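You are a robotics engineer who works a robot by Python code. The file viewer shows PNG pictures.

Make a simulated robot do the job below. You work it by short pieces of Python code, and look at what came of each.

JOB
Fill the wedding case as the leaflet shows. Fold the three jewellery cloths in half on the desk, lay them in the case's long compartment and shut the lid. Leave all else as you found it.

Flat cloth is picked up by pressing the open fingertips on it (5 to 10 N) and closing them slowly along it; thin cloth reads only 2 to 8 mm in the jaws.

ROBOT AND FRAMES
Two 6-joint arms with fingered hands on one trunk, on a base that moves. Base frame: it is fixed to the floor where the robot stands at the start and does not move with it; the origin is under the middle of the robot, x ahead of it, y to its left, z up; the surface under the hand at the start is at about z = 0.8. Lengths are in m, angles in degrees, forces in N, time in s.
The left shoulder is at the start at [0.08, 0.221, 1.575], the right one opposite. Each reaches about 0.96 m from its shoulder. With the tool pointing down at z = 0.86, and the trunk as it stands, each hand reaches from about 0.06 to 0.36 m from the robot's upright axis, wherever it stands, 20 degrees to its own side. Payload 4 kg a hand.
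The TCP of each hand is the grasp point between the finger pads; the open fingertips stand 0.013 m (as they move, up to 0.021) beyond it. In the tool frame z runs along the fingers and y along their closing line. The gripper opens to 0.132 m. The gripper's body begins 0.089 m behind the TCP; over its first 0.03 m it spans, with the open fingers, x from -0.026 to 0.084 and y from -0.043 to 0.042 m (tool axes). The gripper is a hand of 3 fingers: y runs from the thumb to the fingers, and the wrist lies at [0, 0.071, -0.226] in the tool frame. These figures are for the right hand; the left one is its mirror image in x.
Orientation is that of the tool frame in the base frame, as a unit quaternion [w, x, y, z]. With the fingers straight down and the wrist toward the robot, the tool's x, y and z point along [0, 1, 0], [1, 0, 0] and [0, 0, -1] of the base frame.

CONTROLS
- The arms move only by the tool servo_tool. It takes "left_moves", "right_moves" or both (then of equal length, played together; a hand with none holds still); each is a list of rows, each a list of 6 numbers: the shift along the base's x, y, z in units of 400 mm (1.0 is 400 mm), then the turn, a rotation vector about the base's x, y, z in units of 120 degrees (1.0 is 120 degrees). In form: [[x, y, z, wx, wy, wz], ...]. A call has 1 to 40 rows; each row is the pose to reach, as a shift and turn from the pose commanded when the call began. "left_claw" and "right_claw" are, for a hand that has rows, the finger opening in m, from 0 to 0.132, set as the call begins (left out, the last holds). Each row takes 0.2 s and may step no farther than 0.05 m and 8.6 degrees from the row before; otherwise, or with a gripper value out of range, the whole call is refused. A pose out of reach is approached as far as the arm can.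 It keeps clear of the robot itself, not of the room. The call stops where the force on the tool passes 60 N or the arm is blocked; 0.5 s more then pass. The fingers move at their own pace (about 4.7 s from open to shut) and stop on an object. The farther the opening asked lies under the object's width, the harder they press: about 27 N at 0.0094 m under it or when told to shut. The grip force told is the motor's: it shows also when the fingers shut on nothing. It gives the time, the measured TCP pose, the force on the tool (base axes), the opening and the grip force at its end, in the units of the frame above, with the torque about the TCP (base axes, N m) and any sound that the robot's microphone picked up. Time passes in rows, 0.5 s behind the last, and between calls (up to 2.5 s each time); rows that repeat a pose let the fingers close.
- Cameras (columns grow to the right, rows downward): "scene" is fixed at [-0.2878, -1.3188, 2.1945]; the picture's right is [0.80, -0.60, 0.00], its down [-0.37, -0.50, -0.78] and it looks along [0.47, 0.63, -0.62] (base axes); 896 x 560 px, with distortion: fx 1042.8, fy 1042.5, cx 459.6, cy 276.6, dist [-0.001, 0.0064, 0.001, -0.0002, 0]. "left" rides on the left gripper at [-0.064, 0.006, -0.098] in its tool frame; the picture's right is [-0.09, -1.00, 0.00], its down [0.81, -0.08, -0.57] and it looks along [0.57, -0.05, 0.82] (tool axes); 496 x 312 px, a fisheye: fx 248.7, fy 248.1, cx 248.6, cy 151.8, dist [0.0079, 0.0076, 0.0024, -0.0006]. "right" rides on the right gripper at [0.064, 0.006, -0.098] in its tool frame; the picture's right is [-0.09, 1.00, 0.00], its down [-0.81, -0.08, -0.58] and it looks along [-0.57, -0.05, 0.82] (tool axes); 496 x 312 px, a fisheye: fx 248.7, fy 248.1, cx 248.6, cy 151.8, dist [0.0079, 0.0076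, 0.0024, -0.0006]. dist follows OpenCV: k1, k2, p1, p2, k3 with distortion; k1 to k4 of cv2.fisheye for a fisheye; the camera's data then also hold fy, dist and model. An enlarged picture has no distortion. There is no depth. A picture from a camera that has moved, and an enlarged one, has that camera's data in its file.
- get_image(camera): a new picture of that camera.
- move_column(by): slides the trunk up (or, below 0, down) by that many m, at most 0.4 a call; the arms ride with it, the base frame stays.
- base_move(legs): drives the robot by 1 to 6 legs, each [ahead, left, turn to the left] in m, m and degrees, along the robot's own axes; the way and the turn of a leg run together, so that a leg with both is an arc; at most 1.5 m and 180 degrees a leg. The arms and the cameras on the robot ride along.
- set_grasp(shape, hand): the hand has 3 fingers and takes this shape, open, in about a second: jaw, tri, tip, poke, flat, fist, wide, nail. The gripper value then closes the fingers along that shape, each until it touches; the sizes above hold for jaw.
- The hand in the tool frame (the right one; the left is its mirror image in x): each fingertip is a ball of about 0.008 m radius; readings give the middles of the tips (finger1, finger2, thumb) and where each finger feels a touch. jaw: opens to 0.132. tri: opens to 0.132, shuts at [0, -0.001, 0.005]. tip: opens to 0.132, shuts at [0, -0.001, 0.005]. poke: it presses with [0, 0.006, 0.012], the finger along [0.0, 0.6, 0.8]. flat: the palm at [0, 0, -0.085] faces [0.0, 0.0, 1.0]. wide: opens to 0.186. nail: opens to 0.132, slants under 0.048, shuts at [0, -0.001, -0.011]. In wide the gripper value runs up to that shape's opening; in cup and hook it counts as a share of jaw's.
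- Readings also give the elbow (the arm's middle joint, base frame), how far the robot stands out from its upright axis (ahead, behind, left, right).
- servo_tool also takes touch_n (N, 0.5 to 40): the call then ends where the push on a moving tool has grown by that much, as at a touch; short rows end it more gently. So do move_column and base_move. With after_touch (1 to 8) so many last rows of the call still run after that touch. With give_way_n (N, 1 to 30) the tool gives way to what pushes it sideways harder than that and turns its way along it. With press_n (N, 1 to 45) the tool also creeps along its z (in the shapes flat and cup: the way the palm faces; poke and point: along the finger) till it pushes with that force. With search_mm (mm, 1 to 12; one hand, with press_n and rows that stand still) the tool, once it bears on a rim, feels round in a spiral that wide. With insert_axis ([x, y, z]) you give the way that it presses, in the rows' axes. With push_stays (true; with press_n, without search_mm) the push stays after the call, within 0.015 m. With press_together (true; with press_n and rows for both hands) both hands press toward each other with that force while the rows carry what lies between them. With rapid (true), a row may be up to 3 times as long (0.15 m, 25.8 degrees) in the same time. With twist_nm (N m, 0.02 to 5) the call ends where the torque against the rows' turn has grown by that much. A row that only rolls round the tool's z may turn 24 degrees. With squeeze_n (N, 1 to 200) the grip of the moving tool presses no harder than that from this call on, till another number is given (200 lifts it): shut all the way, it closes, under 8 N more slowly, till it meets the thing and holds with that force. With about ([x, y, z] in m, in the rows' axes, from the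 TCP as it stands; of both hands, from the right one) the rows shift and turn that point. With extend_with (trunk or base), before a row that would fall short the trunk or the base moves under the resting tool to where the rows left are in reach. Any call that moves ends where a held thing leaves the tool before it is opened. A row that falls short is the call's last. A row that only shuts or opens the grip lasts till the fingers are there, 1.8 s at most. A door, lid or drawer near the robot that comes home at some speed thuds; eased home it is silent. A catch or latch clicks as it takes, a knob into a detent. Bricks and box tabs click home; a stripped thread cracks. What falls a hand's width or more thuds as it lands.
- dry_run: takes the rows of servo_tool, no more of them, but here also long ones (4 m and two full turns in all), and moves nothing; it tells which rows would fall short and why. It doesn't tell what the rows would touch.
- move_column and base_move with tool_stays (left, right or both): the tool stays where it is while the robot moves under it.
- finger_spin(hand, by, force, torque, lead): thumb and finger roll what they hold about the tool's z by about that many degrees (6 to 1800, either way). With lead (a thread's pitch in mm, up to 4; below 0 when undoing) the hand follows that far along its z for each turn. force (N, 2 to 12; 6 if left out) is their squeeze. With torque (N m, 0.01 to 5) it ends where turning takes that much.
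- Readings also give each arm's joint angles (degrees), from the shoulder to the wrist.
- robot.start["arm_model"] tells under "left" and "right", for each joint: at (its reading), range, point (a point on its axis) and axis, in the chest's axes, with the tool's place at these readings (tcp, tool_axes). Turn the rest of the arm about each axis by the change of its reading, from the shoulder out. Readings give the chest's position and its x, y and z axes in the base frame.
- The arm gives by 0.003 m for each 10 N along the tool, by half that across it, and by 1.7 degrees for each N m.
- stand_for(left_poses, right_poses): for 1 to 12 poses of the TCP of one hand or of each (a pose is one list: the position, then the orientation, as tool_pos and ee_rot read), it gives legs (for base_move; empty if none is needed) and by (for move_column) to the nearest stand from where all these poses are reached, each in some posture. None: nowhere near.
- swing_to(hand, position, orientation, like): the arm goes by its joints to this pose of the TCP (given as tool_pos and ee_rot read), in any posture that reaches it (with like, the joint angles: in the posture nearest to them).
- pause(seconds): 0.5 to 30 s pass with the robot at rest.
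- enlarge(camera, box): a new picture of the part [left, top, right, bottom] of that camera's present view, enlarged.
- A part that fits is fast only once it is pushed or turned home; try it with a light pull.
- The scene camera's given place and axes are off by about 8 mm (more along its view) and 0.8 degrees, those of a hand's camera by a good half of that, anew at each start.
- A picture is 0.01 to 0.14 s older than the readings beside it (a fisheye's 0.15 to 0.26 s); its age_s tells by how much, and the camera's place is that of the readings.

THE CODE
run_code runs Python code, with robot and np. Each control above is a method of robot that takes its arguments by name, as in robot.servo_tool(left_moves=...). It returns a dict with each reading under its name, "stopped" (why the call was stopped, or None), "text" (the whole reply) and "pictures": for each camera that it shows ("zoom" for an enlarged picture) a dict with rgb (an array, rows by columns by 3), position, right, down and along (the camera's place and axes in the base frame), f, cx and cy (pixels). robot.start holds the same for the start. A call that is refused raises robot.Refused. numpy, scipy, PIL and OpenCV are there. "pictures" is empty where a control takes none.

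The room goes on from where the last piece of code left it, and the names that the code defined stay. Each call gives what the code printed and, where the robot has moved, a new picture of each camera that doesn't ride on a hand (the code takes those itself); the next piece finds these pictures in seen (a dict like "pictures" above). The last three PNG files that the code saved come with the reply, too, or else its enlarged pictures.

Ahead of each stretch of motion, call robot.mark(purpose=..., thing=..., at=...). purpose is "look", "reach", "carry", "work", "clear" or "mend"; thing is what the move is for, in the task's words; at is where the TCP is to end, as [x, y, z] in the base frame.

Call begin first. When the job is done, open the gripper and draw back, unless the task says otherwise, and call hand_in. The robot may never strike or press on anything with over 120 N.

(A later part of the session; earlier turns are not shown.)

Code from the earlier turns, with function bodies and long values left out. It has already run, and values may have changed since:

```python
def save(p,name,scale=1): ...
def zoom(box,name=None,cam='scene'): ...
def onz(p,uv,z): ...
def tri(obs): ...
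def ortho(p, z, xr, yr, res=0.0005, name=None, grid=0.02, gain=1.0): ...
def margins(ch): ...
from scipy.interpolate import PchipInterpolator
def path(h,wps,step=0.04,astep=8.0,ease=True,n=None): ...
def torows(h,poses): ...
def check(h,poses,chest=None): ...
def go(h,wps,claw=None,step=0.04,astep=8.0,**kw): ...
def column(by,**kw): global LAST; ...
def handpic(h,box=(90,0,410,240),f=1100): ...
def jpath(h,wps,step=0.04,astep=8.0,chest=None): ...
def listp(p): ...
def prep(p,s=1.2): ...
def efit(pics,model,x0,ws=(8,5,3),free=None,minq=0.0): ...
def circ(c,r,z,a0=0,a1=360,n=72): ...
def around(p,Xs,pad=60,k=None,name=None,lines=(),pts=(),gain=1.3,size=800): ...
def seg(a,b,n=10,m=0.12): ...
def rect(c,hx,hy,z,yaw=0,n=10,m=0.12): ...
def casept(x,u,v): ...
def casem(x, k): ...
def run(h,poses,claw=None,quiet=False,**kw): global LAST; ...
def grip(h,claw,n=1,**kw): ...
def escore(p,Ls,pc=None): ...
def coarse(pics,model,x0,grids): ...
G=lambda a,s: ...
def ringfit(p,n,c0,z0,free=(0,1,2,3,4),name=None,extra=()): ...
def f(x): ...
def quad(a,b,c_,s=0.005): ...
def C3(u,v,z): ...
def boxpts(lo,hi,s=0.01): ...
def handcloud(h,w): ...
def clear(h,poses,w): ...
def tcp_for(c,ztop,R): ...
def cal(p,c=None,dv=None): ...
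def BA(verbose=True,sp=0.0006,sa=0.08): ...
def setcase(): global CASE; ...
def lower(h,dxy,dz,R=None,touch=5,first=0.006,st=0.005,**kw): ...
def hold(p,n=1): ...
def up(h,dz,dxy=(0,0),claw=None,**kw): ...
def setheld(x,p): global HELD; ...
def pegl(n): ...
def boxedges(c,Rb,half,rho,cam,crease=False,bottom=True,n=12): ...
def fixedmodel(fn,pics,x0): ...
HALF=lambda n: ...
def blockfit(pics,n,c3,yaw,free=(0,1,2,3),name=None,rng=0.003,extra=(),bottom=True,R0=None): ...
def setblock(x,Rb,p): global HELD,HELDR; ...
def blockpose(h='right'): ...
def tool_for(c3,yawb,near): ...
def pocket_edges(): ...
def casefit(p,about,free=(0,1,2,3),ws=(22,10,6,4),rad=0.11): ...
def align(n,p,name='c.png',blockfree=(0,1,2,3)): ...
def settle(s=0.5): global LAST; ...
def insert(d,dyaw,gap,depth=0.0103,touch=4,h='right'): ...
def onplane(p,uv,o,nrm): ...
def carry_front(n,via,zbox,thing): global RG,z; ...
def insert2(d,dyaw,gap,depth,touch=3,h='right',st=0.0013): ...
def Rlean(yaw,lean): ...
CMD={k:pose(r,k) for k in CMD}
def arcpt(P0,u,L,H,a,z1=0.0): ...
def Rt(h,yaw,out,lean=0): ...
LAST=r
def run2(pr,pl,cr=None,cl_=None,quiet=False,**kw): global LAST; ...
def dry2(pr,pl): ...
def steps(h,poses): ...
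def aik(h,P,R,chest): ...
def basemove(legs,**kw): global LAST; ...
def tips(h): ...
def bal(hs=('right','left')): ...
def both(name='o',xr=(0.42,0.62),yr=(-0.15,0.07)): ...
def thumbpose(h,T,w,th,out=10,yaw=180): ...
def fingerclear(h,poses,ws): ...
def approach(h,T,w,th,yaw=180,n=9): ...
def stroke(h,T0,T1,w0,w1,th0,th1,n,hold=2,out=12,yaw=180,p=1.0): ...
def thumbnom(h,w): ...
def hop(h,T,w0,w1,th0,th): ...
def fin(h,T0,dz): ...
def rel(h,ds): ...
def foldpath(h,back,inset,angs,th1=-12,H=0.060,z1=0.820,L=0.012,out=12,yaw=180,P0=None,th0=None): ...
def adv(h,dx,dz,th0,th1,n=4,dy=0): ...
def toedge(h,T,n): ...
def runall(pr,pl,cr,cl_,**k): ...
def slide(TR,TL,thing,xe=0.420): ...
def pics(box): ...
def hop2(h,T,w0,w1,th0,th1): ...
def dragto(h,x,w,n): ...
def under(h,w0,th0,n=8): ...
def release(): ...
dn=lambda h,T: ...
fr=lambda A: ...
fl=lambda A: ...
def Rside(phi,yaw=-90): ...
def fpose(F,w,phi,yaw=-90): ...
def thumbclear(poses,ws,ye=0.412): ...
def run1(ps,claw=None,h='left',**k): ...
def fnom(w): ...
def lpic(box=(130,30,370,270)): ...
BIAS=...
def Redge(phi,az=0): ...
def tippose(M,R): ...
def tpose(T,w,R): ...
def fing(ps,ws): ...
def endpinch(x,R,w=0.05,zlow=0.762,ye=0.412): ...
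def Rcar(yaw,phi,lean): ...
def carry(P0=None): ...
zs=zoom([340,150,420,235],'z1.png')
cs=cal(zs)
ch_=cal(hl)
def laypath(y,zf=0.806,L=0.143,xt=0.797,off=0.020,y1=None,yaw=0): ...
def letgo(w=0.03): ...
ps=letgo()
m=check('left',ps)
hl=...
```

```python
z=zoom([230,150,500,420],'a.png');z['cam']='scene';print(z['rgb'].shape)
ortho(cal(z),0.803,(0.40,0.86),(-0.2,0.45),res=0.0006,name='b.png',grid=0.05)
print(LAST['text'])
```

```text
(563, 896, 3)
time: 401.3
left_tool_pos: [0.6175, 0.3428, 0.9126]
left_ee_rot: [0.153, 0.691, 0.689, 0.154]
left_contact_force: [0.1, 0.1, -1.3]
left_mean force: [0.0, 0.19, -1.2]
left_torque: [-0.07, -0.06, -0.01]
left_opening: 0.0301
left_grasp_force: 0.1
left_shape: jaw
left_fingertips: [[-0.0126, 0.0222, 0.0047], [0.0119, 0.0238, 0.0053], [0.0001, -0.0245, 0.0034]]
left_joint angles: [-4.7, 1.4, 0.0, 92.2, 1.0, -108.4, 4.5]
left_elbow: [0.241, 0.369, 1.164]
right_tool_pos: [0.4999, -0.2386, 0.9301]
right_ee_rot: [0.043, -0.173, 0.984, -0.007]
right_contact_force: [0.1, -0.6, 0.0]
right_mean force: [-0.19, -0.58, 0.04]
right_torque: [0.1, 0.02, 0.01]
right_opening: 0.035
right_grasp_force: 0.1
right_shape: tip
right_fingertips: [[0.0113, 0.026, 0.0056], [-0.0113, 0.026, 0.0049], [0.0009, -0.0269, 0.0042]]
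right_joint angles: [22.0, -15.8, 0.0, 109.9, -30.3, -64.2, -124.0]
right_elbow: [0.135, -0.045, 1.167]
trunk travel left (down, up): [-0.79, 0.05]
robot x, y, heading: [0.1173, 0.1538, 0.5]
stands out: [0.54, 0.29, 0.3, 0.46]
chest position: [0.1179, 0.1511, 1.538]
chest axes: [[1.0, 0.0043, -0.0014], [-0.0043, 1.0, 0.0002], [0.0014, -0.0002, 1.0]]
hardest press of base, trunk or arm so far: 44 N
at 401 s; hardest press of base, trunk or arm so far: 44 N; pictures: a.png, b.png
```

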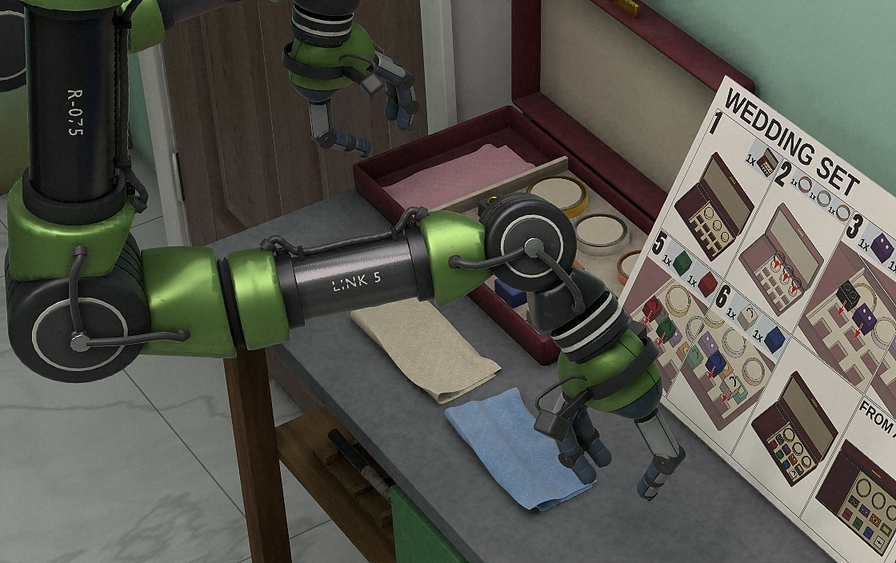

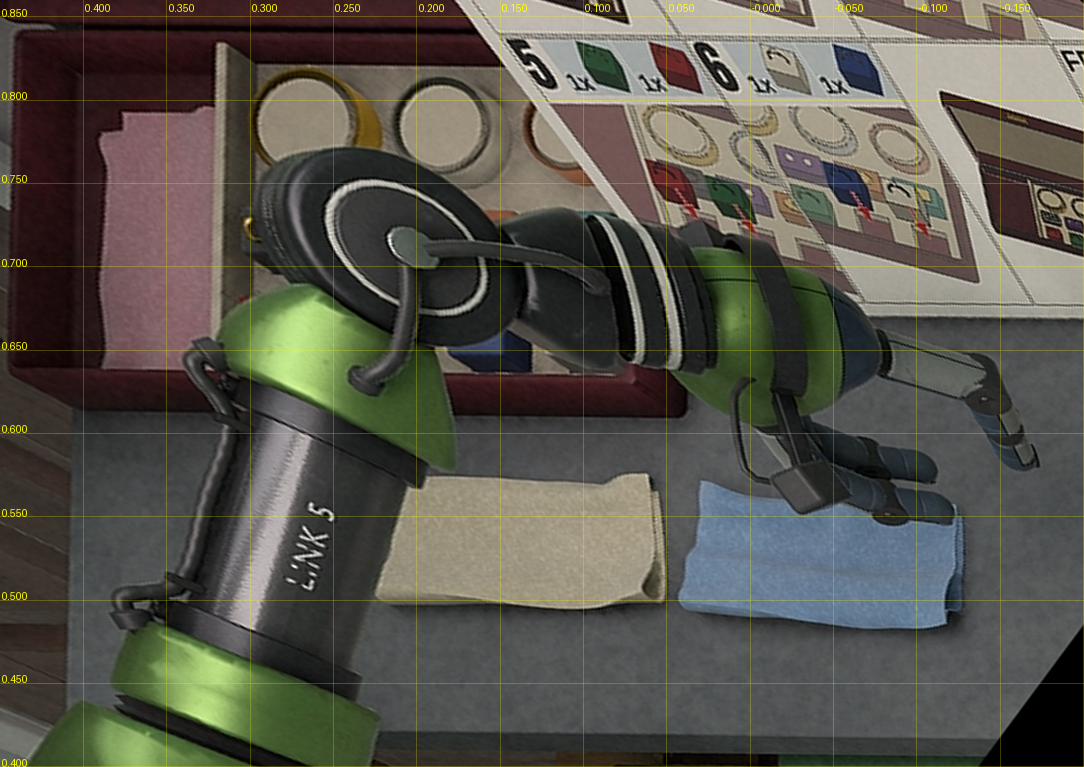

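```python
def simdrag(P,c0,rho2=2602e-6):
    # quasi-static trailing of a flat cloth pulled at a point; P: Nx2 path, c0: centroid - pinch
    c=np.array(c0,float);a0=np.arctan2(c[1],c[0]);d=np.linalg.norm(c);a=a0;out=[0]
    for i in range(1,len(P)):
        for k in range(10):
            v=(P[i]-P[i-1])/10;u=np.array([np.cos(a),np.sin(a)]);n=np.array([-u[1],u[0]])
            a+=-(v@n)*d/(d*d+rho2)
        out.append(np.degrees(a-a0))
    return np.array(out)
for way in ([(0.504,0.198),(0.504,0.424)],[(0.504,0.198),(0.52,0.28),(0.505,0.36),(0.475,0.424)],[(0.504,0.198),(0.475,0.424)],[(0.504,0.198),(0.53,0.27),(0.51,0.35),(0.46,0.424)]):
    W=np.array(way);s=np.r_[0,np.cumsum(np.linalg.norm(np.diff(W,axis=0),axis=1))];P=PchipInterpolator(s,W)(np.linspace(0,s[-1],20))
    print(way,np.round(simdrag(P,(0.031,-0.065))[::3]),simdrag(P,(0.031,-0.065))[-1])
for y in (0.017,0.1,0.198,0.3,0.424):
  for x in (0.47,0.504):
    print(x,y,[ (yaw,le,round(aik('left',np.array([x,y,0.818]),Rlean(yaw,le),LAST['chest position'])[1],1)) for yaw in (-10,0,10) for le in (7,12)])
z=zoom([300,270,420,375],'a.png');z['cam']='scene'
```

```text
[(0.504, 0.198), (0.504, 0.424)] [  0.  -7. -12. -16. -19. -21. -22.] -22.326862543735192
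[(0.504, 0.198), (0.52, 0.28), (0.505, 0.36), (0.475, 0.424)] [  0. -12. -18. -19. -17. -14. -10.] -8.164380839443751
[(0.504, 0.198), (0.475, 0.424)] [  0.  -5.  -9. -11. -13. -15. -16.] -15.981106291576301
[(0.504, 0.198), (0.53, 0.27), (0.51, 0.35), (0.46, 0.424)] [  0. -15. -21. -19. -16. -10.  -4.] -1.1074813383539421
0.47 0.017 [(-10, 7, np.float64(18.7)), (-10, 12, np.float64(20.5)), (0, 7, np.float64(21.4)), (0, 12, np.float64(23.7)), (10, 7, np.float64(24.9)), (10, 12, np.float64(27.5))]
0.504 0.017 [(-10, 7, np.float64(14.5)), (-10, 12, np.float64(22.3)), (0, 7, np.float64(18.6)), (0, 12, np.float64(25.1)), (10, 7, np.float64(22.6)), (10, 12, np.float64(28.3))]
0.47 0.1 [(-10, 7, np.float64(11.3)), (-10, 12, np.float64(14.3)), (0, 7, np.float64(14.2)), (0, 12, np.float64(17.5)), (10, 7, np.float64(17.8)), (10, 12, np.float64(21.3))]
0.504 0.1 [(-10, 7, np.float64(12.4)), (-10, 12, np.float64(15.0)), (0, 7, np.float64(14.9)), (0, 12, np.float64(17.8)), (10, 7, np.float64(18.1)), (10, 12, np.float64(21.2))]
0.47 0.198 [(-10, 7, np.float64(6.5)), (-10, 12, np.float64(10.4)), (0, 7, np.float64(8.7)), (0, 12, np.float64(12.8)), (10, 7, np.float64(11.6)), (10, 12, np.float64(15.8))]
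0.504 0.198 [(-10, 7, np.float64(7.0)), (-10, 12, np.float64(10.5)), (0, 7, np.float64(8.9)), (0, 12, np.float64(12.7)), (10, 7, np.float64(11.5)), (10, 12, np.float64(15.4))]
0.47 0.3 [(-10, 7, np.float64(4.5)), (-10, 12, np.float64(8.9)), (0, 7, np.float64(5.3)), (0, 12, np.float64(9.8)), (10, 7, np.float64(6.8)), (10, 12, np.float64(11.4))]
0.504 0.3 [(-10, 7, np.float64(4.8)), (-10, 12, np.float64(8.9)), (0, 7, np.float64(5.4)), (0, 12, np.float64(9.7)), (10, 7, np.float64(6.8)), (10, 12, np.float64(11.1))]
0.47 0.424 [(-10, 7, np.float64(6.2)), (-10, 12, np.float64(10.9)), (0, 7, np.float64(5.0)), (0, 12, np.float64(9.6)), (10, 7, np.float64(4.4)), (10, 12, np.float64(8.9))]
0.504 0.424 [(-10, 7, np.float64(6.3)), (-10, 12, np.float64(10.6)), (0, 7, np.float64(5.1)), (0, 12, np.float64(9.4)), (10, 7, np.float64(4.7)), (10, 12, np.float64(8.9))]
at 401 s; hardest press of base, trunk or arm so far: 44 N; pictures: a.png
```

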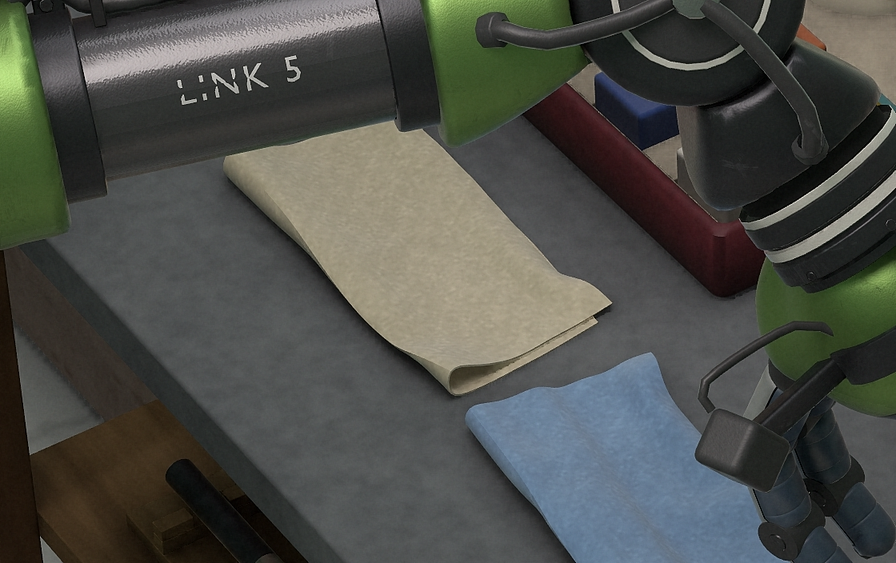

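```python
RP=Rlean(-10,7)
robot.mark(purpose='reach',thing='folded beige cloth',at=[0.504,0.198,0.818])
ps=path('left',[((0.555,0.27,0.90),Rlean(-5,16)),((0.504,0.198,0.85),RP)],step=0.035)
check('left',ps);print(steps('left',ps))
r=run1(ps,0.036)
p=handpic('left',(130,30,370,270),f=800);save(p,'l1.png')
ortho(cal(p),0.806,(0.46,0.60),(0.12,0.27),res=0.0002,name='b.png',grid=0.01)
z=zoom([265,255,420,375],'a.png');z['cam']='scene'
print(tips('left'))
```

```text
rows 6 min margin -1.1 at 3 [ -22.    1.    0.   87.    7. -116.   17.] end [ -28.    4.    0.   78.   10. -114.   19.] max dq 5.0
(np.float64(0.0411), np.float64(4.34))
None grip 0.1 open 0.0357 t 402.3 []
[[0.58032996 0.25497456 0.90132688]
 [0.58237704 0.27859381 0.90134625]
 [0.53042189 0.27075644 0.88736096]]
at 402 s; hardest press of base, trunk or arm so far: 44 N; pictures: scene, l1.png, b.png, a.png
```

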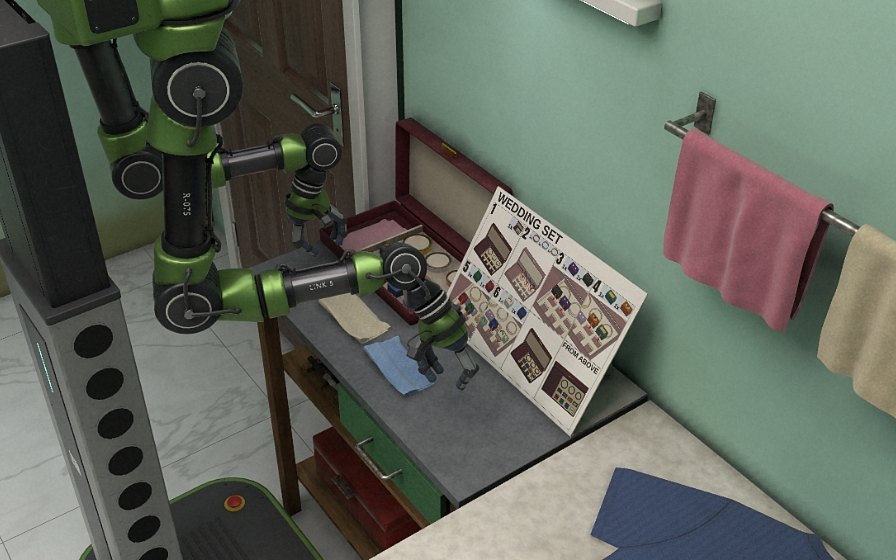

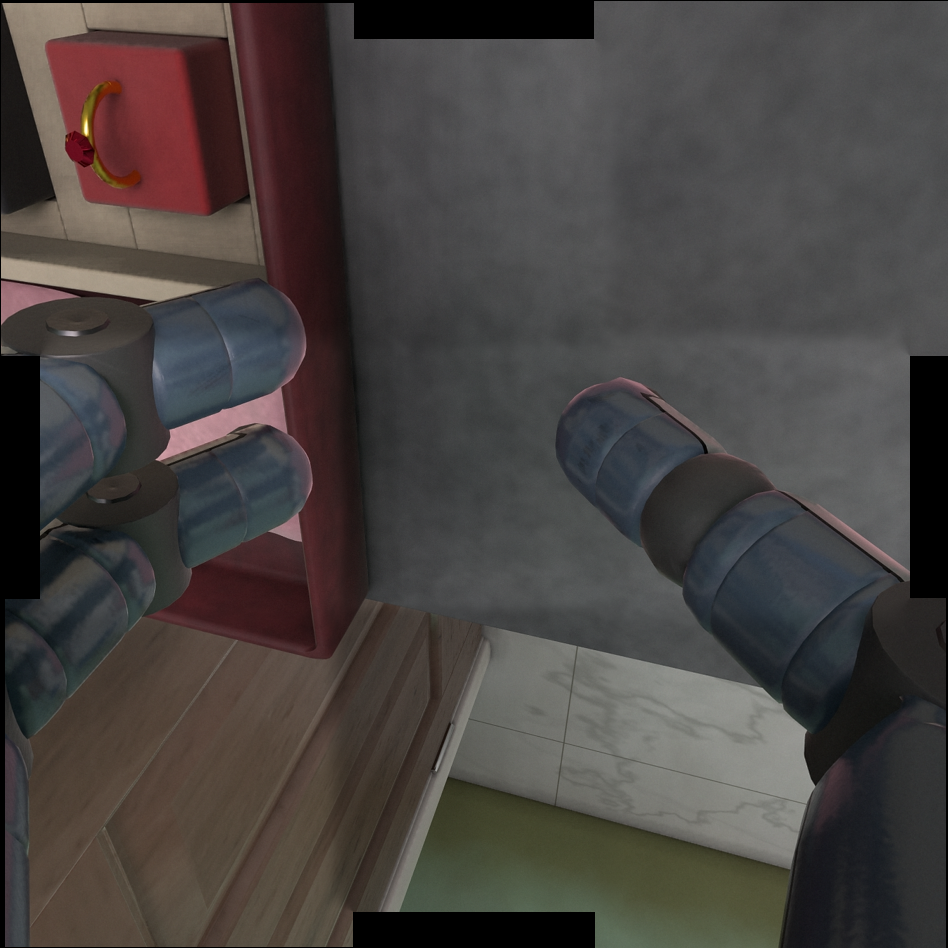

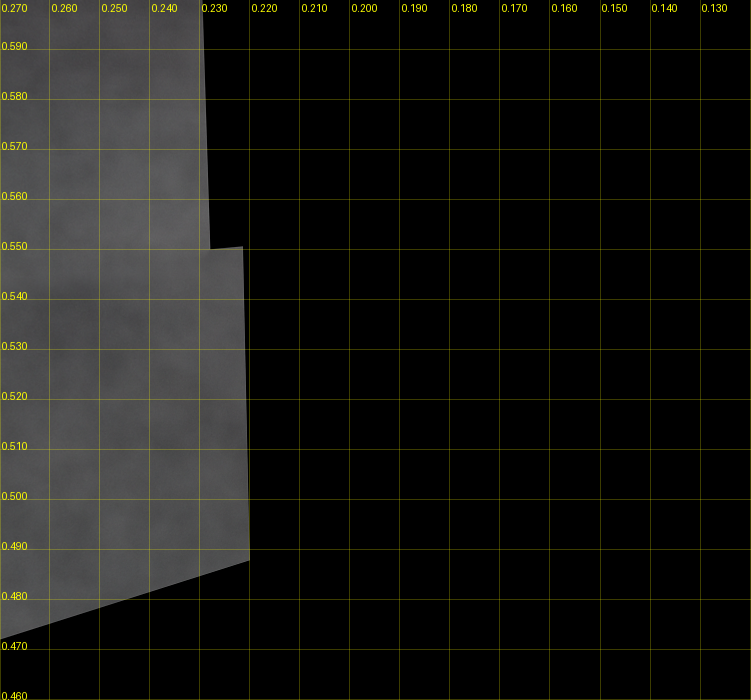

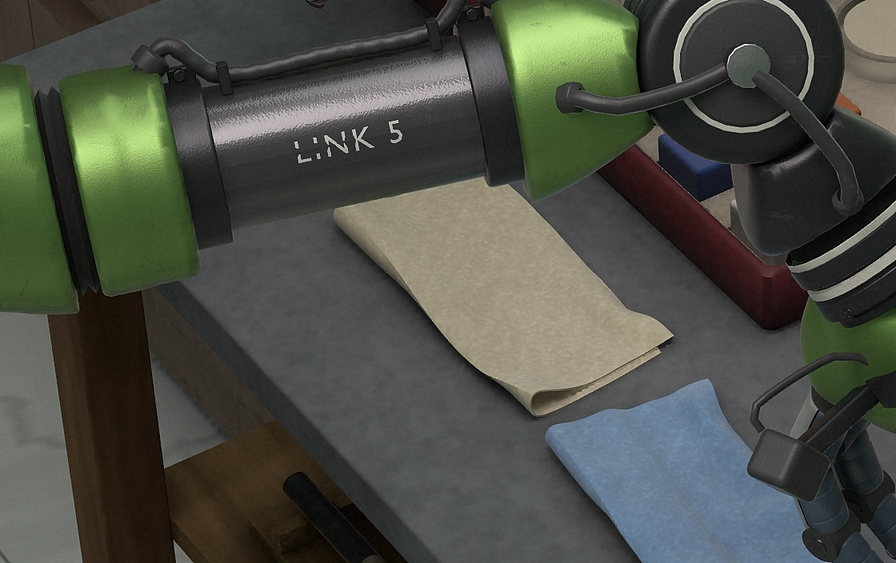

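```python
print(LAST['text'][:400]);print(CMD['left'][0],LAST['left_joint angles'])
ps=path('left',[((0.528,0.235,0.868),Rlean(-7,16)),((0.504,0.198,0.84),Rlean(-10,10))],step=0.035)
m=check('left',ps);print(steps('left',ps))
if m>-0.5:
    r=run1(ps,0.036)
    p=handpic('left',(130,30,370,270),f=800);save(p,'l1.png')
    ortho(cal(p),0.806,(0.46,0.60),(0.12,0.27),res=0.0002,name='b.png',grid=0.01)
    z=zoom([265,255,420,375],'a.png');z['cam']='scene'
    print(tips('left'))
```

```text
time: 402.3
left_tool_pos: [0.5551, 0.269, 0.8986]
left_ee_rot: [0.096, 0.73, 0.669, 0.106]
left_contact_force: [0.4, -0.3, -0.5]
left_torque: [0.01, 0.04, 0.0]
left_opening: 0.0357
left_grasp_force: 0.1
left_shape: jaw
left_fingertips: [[-0.0118, 0.0261, 0.0045], [0.0119, 0.026, 0.0051], [-0.0006, -0.0269, 0.0038]]
left_joint angles: [-17.1, -0.4, 0.0, 92.2, 3.8, -115.1, 13.3]
left_elbow: [0.229,
[0.5551 0.269  0.8986] [-17.1, -0.4, 0.0, 92.2, 3.8, -115.1, 13.3]
rows 4 min margin 2.1 at 0 [ -19.   -1.    0.   90.    4. -113.   15.] end [ -28.    3.    0.   78.    8. -110.   20.] max dq 5.0
(np.float64(0.0369), np.float64(3.8))
None grip 0.1 open 0.0357 t 403.6 []
[[0.5275388  0.18204051 0.83916705]
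 [0.53150807 0.20541357 0.83923855]
 [0.47784244 0.20206998 0.83116572]]
at 404 s; hardest press of base, trunk or arm so far: 44 N; pictures: scene, l1.png, b.png, a.png
```

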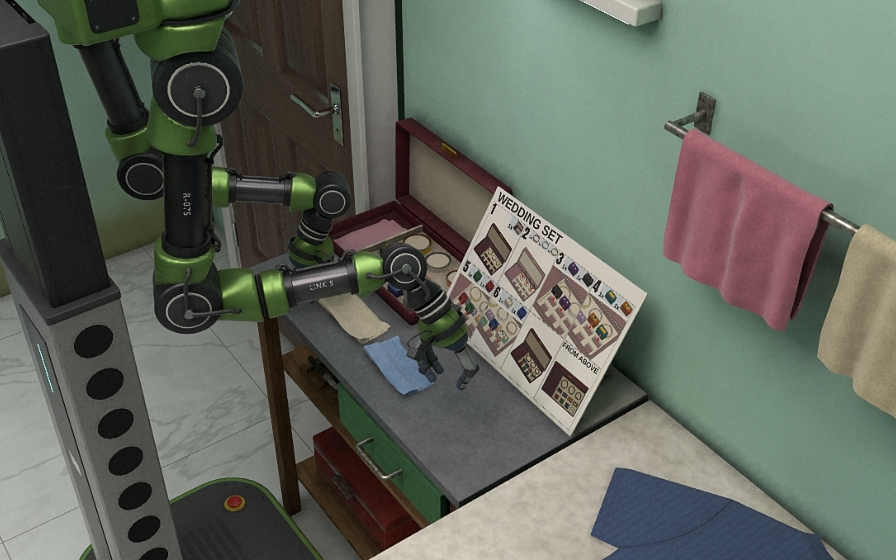

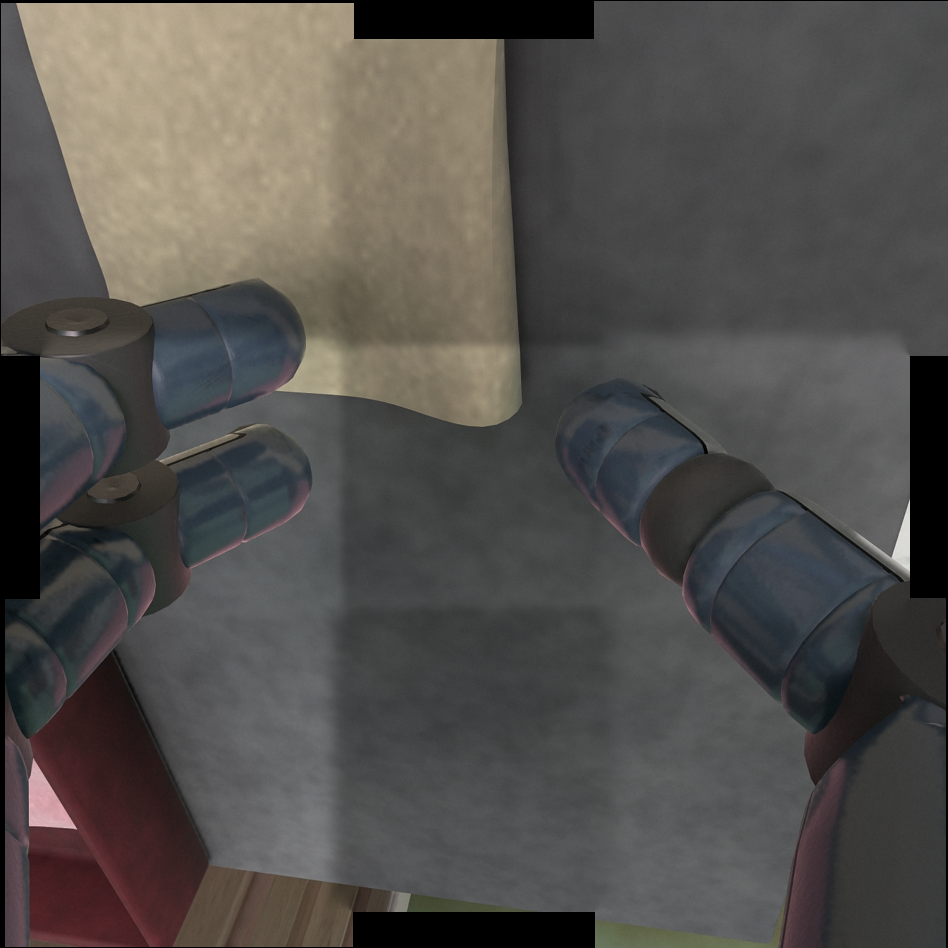

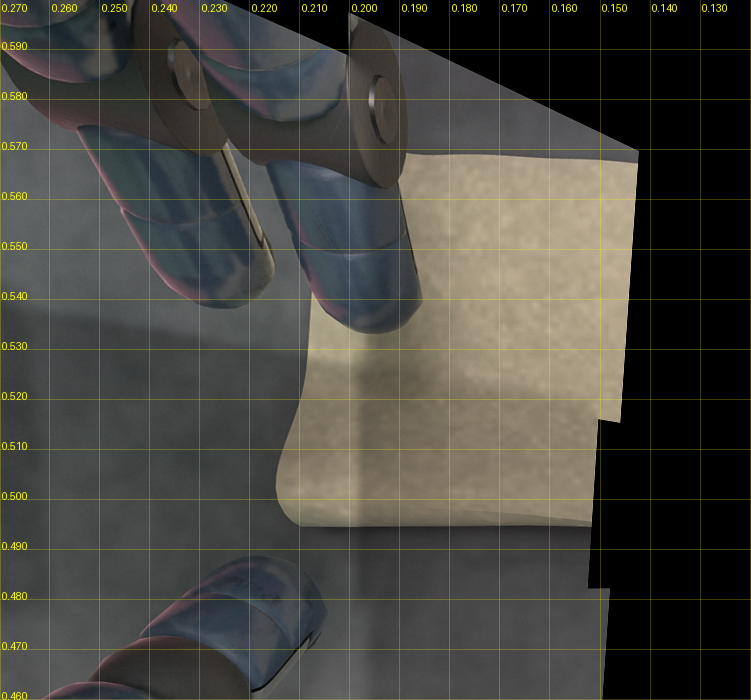

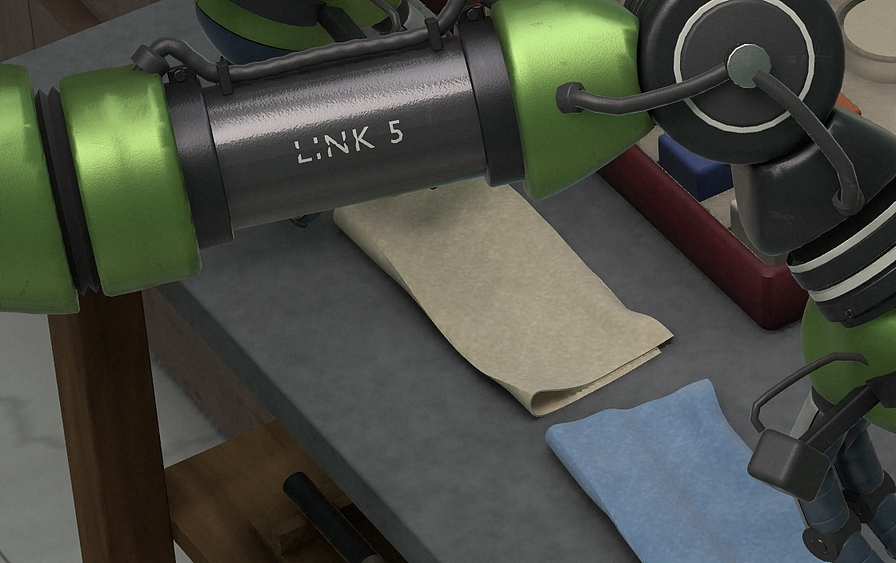

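```python
RP=Rlean(0,7)
P1=np.array([0.5035,0.192,0.8182])
robot.mark(purpose='reach',thing='folded beige cloth',at=list(P1))
ps=path('left',[(P1+[0,0.001,0.008],Rlean(-2,7.5)),(P1,RP)],n=4)
m=check('left',ps);print(steps('left',ps))
assert m>1
r=run1(ps,0.036)
BIAS['left']=(np.array(LAST['left_contact_force']),np.array(LAST['left_torque']));print(BIAS['left'],np.round(tips('left'),4))
ps=[(P1+[0,0,-0.0024*min(1,(i+1)/7)],RP) for i in range(9)]
r=run1(ps,0.0,squeeze_n=8)
bal(('left',))
lpic()
```

```text
rows 4 min margin 5.3 at 0 [ -28.    3.    0.   77.   10. -110.   22.] end [ -27.    5.    0.   71.   15. -106.   27.] max dq 3.0
(np.float64(0.0073), np.float64(3.58))
None grip 0.0 open 0.0359 t 404.9 []
(array([-0.1,  0.3,  0.7]), array([-0.03,  0.03,  0.  ])) [[0.5306 0.1801 0.8169]
 [0.5306 0.2038 0.8165]
 [0.478  0.1914 0.8113]]
None grip 8.4 open 0.0 t 407.0 []
left F [-0.8 -0.6  0.7] cop rel TCP mm [104. 113.] tips rel [[6.5, -12.4, 11.5], [6.4, 13.3, 11.5], [-5.4, -0.2, 10.7]] open 0.0
['left_touch: [-, -, [0.0014, -0.0042, 0.0127]]']
at 407 s; hardest press of base, trunk or arm so far: 44 N; pictures: scene, l1.png
```

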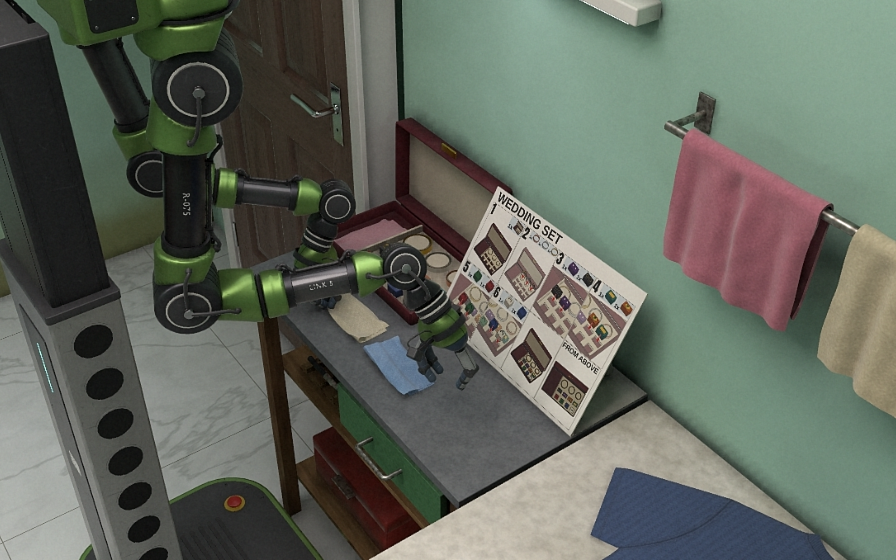

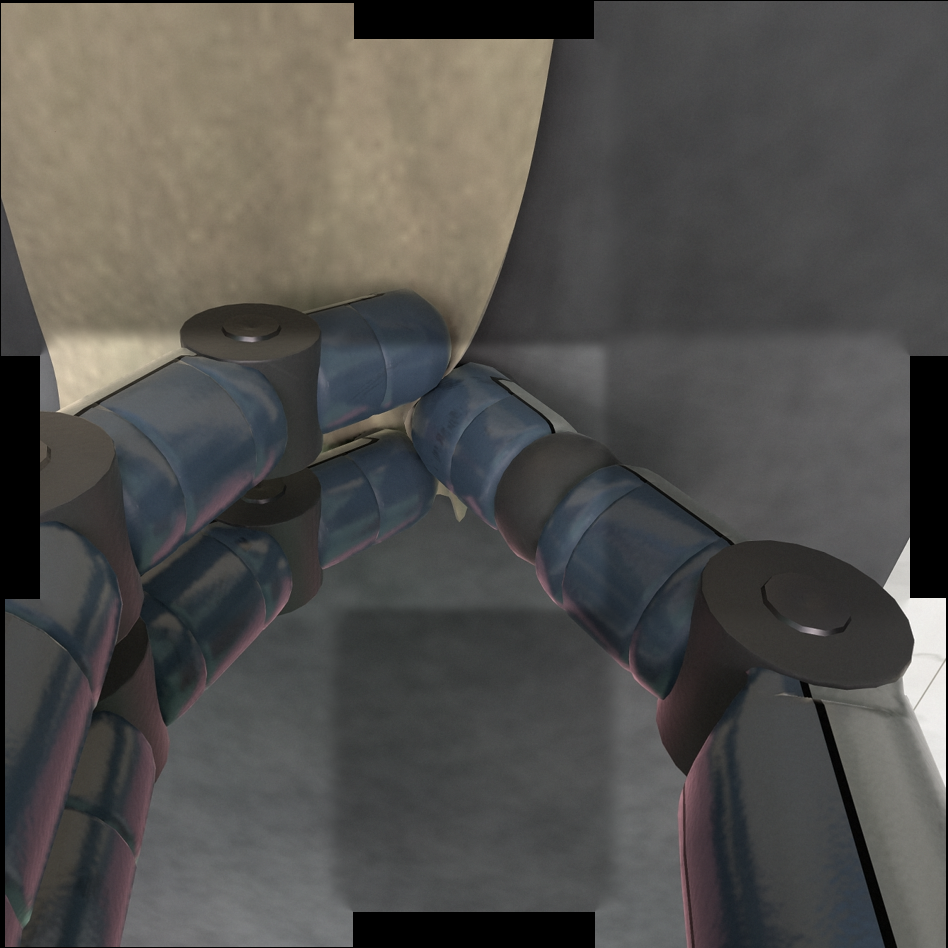

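```python
robot.mark(purpose='carry',thing='folded beige cloth',at=[0.484,0.424,0.821])
P=CMD['left'][0];zz=P[2]+0.005
full=path('left',[((P[0],P[1]+0.006,zz),RP),((0.513,0.27,zz),RP),((0.505,0.355,zz),RP),((0.484,0.422,zz),RP)],step=0.014)
m=check('left',full);print(steps('left',full),np.round([p[0] for p in full],3))
assert m>1
r=run1(full[:6])
lpic()
z=zoom([245,225,420,375],'a.png');z['cam']='scene'
```

```text
rows 17 min margin 4.0 at 12 [   1.   -2.    0.   80.   -1. -111.   -1.] end [   9.   -4.    0.   82.   -5. -111.   -9.] max dq 3.0
(np.float64(0.0156), np.float64(0.41)) [[0.503 0.2   0.822]
 [0.504 0.213 0.822]
 [0.507 0.228 0.822]
 [0.51  0.243 0.822]
 [0.512 0.258 0.822]
 [0.513 0.273 0.822]
 [0.513 0.288 0.822]
 [0.511 0.303 0.822]
 [0.51  0.318 0.822]
 [0.508 0.333 0.822]
 [0.506 0.347 0.822]
 [0.504 0.362 0.822]
 [0.5   0.376 0.822]
 [0.496 0.39  0.822]
 [0.491 0.405 0.822]
 [0.487 0.416 0.822]
 [0.484 0.422 0.822]]
None grip 7.4 open 0.0 t 408.8 []
at 409 s; hardest press of base, trunk or arm so far: 44 N; pictures: scene, l1.png, a.png
```

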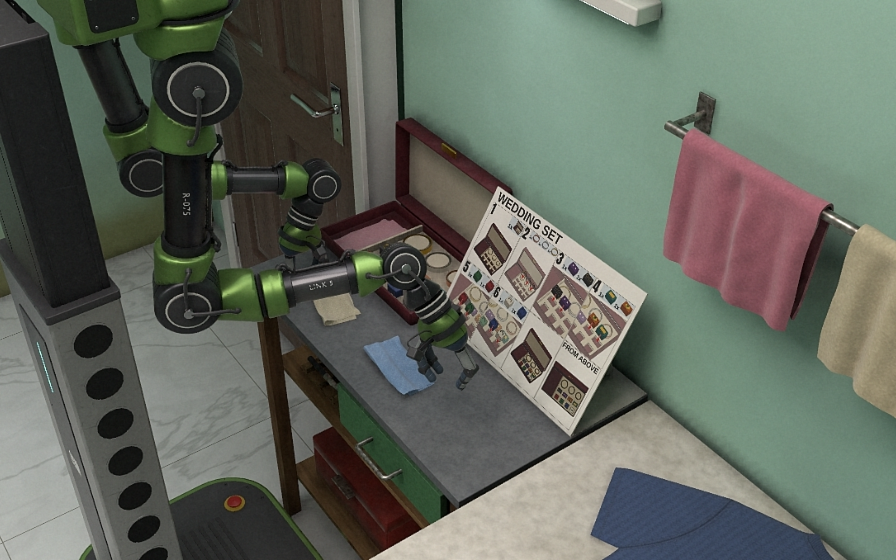

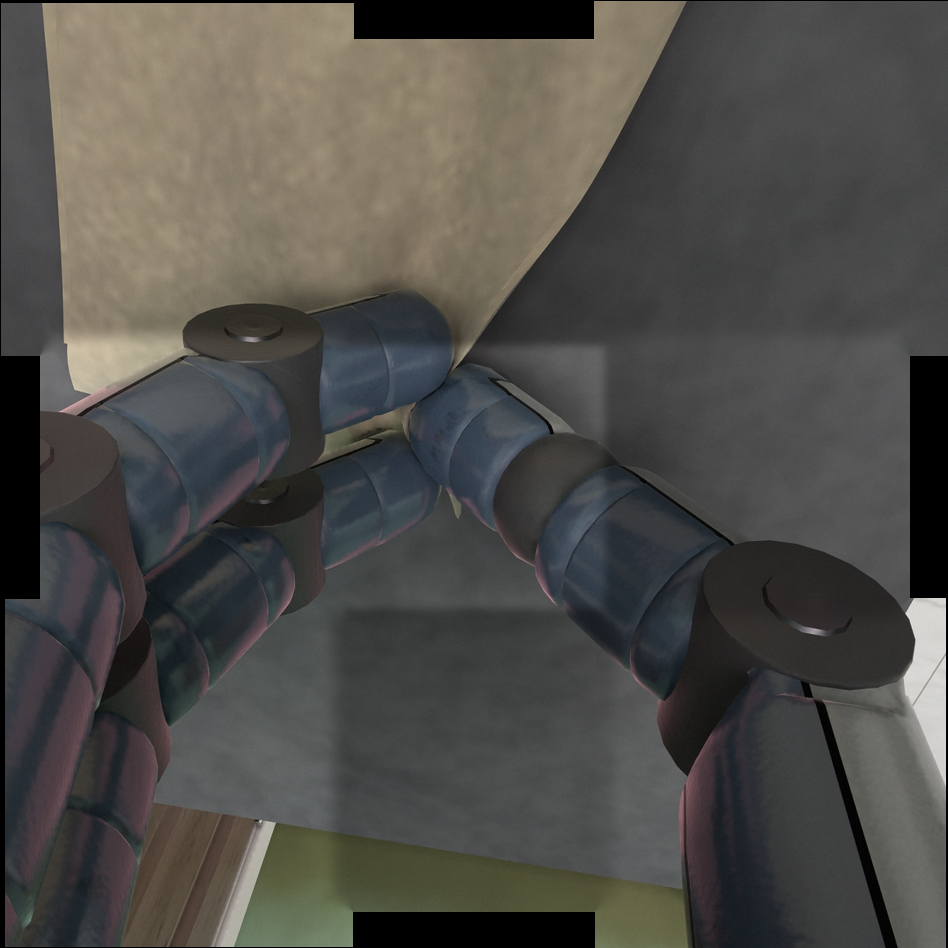

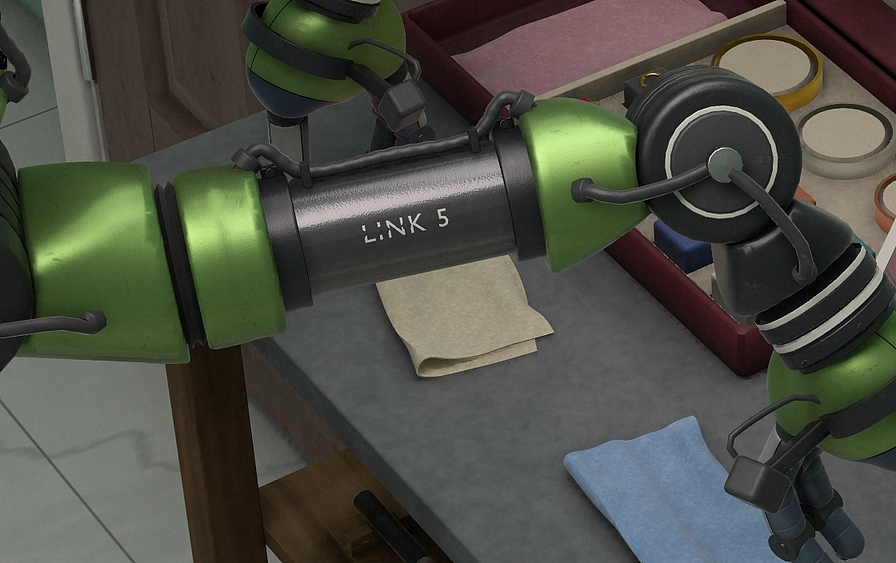

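```python
ortho(cal(z),0.803,(0.42,0.62),(0.05,0.3),res=0.0003,name='b.png',grid=0.02)
r=run1(full[6:])
p=handpic('left',(100,0,400,270),f=700);save(p,'l1.png')
z=zoom([245,225,420,375],'a.png');z['cam']='scene'
```

```text
None grip 8.1 open 0.0 t 411.4 []
at 411 s; hardest press of base, trunk or arm so far: 44 N; pictures: scene, b.png, l1.png, a.png
```

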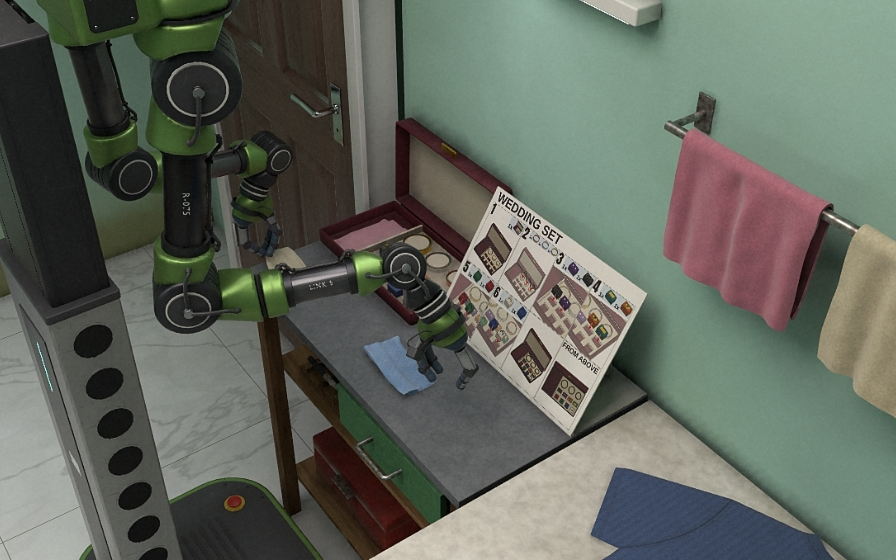

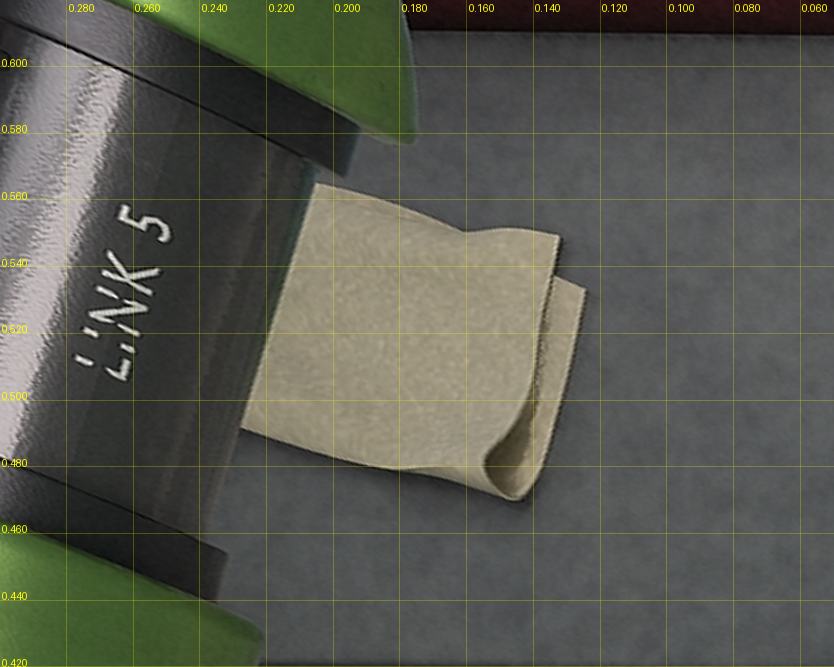

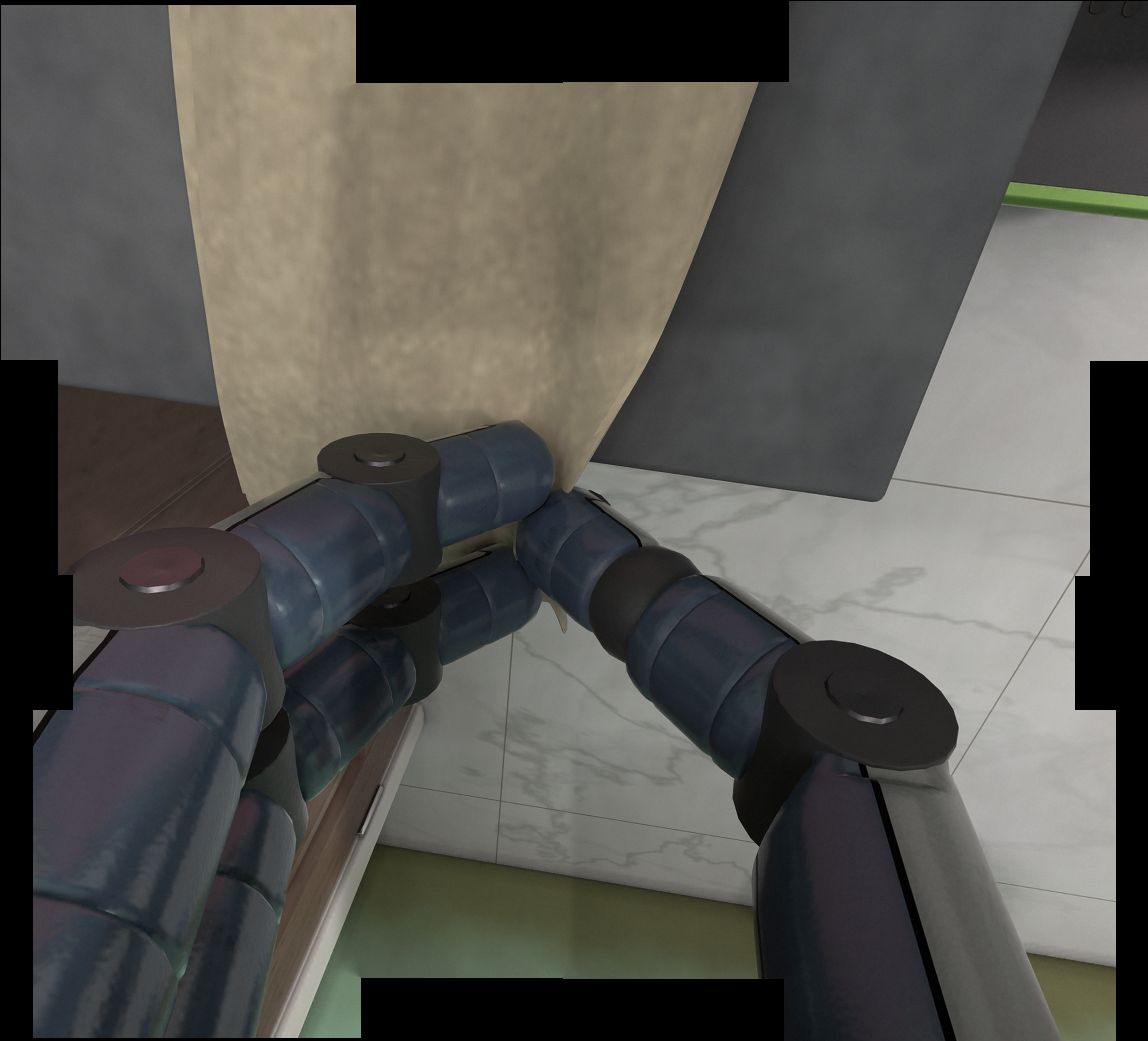

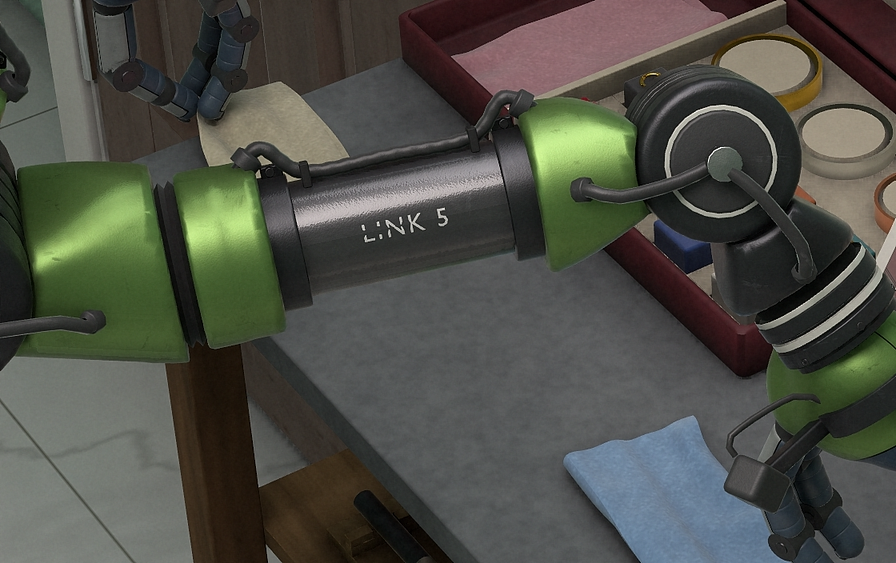

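```python
ortho(cal(p),0.803,(0.42,0.58),(0.30,0.47),res=0.0002,name='b.png',grid=0.01)
z=zoom([245,225,315,285],'a.png');z['cam']='scene'
ortho(cal(z),0.803,(0.42,0.58),(0.30,0.47),res=0.0002,name='c.png',grid=0.01)
print(tips('left'))
```

```text
[[0.49077865 0.40945965 0.8173362 ]
 [0.49071234 0.43515989 0.81728012]
 [0.47890543 0.42167607 0.81648432]]
at 411 s; hardest press of base, trunk or arm so far: 44 N; pictures: b.png, a.png, c.png
```

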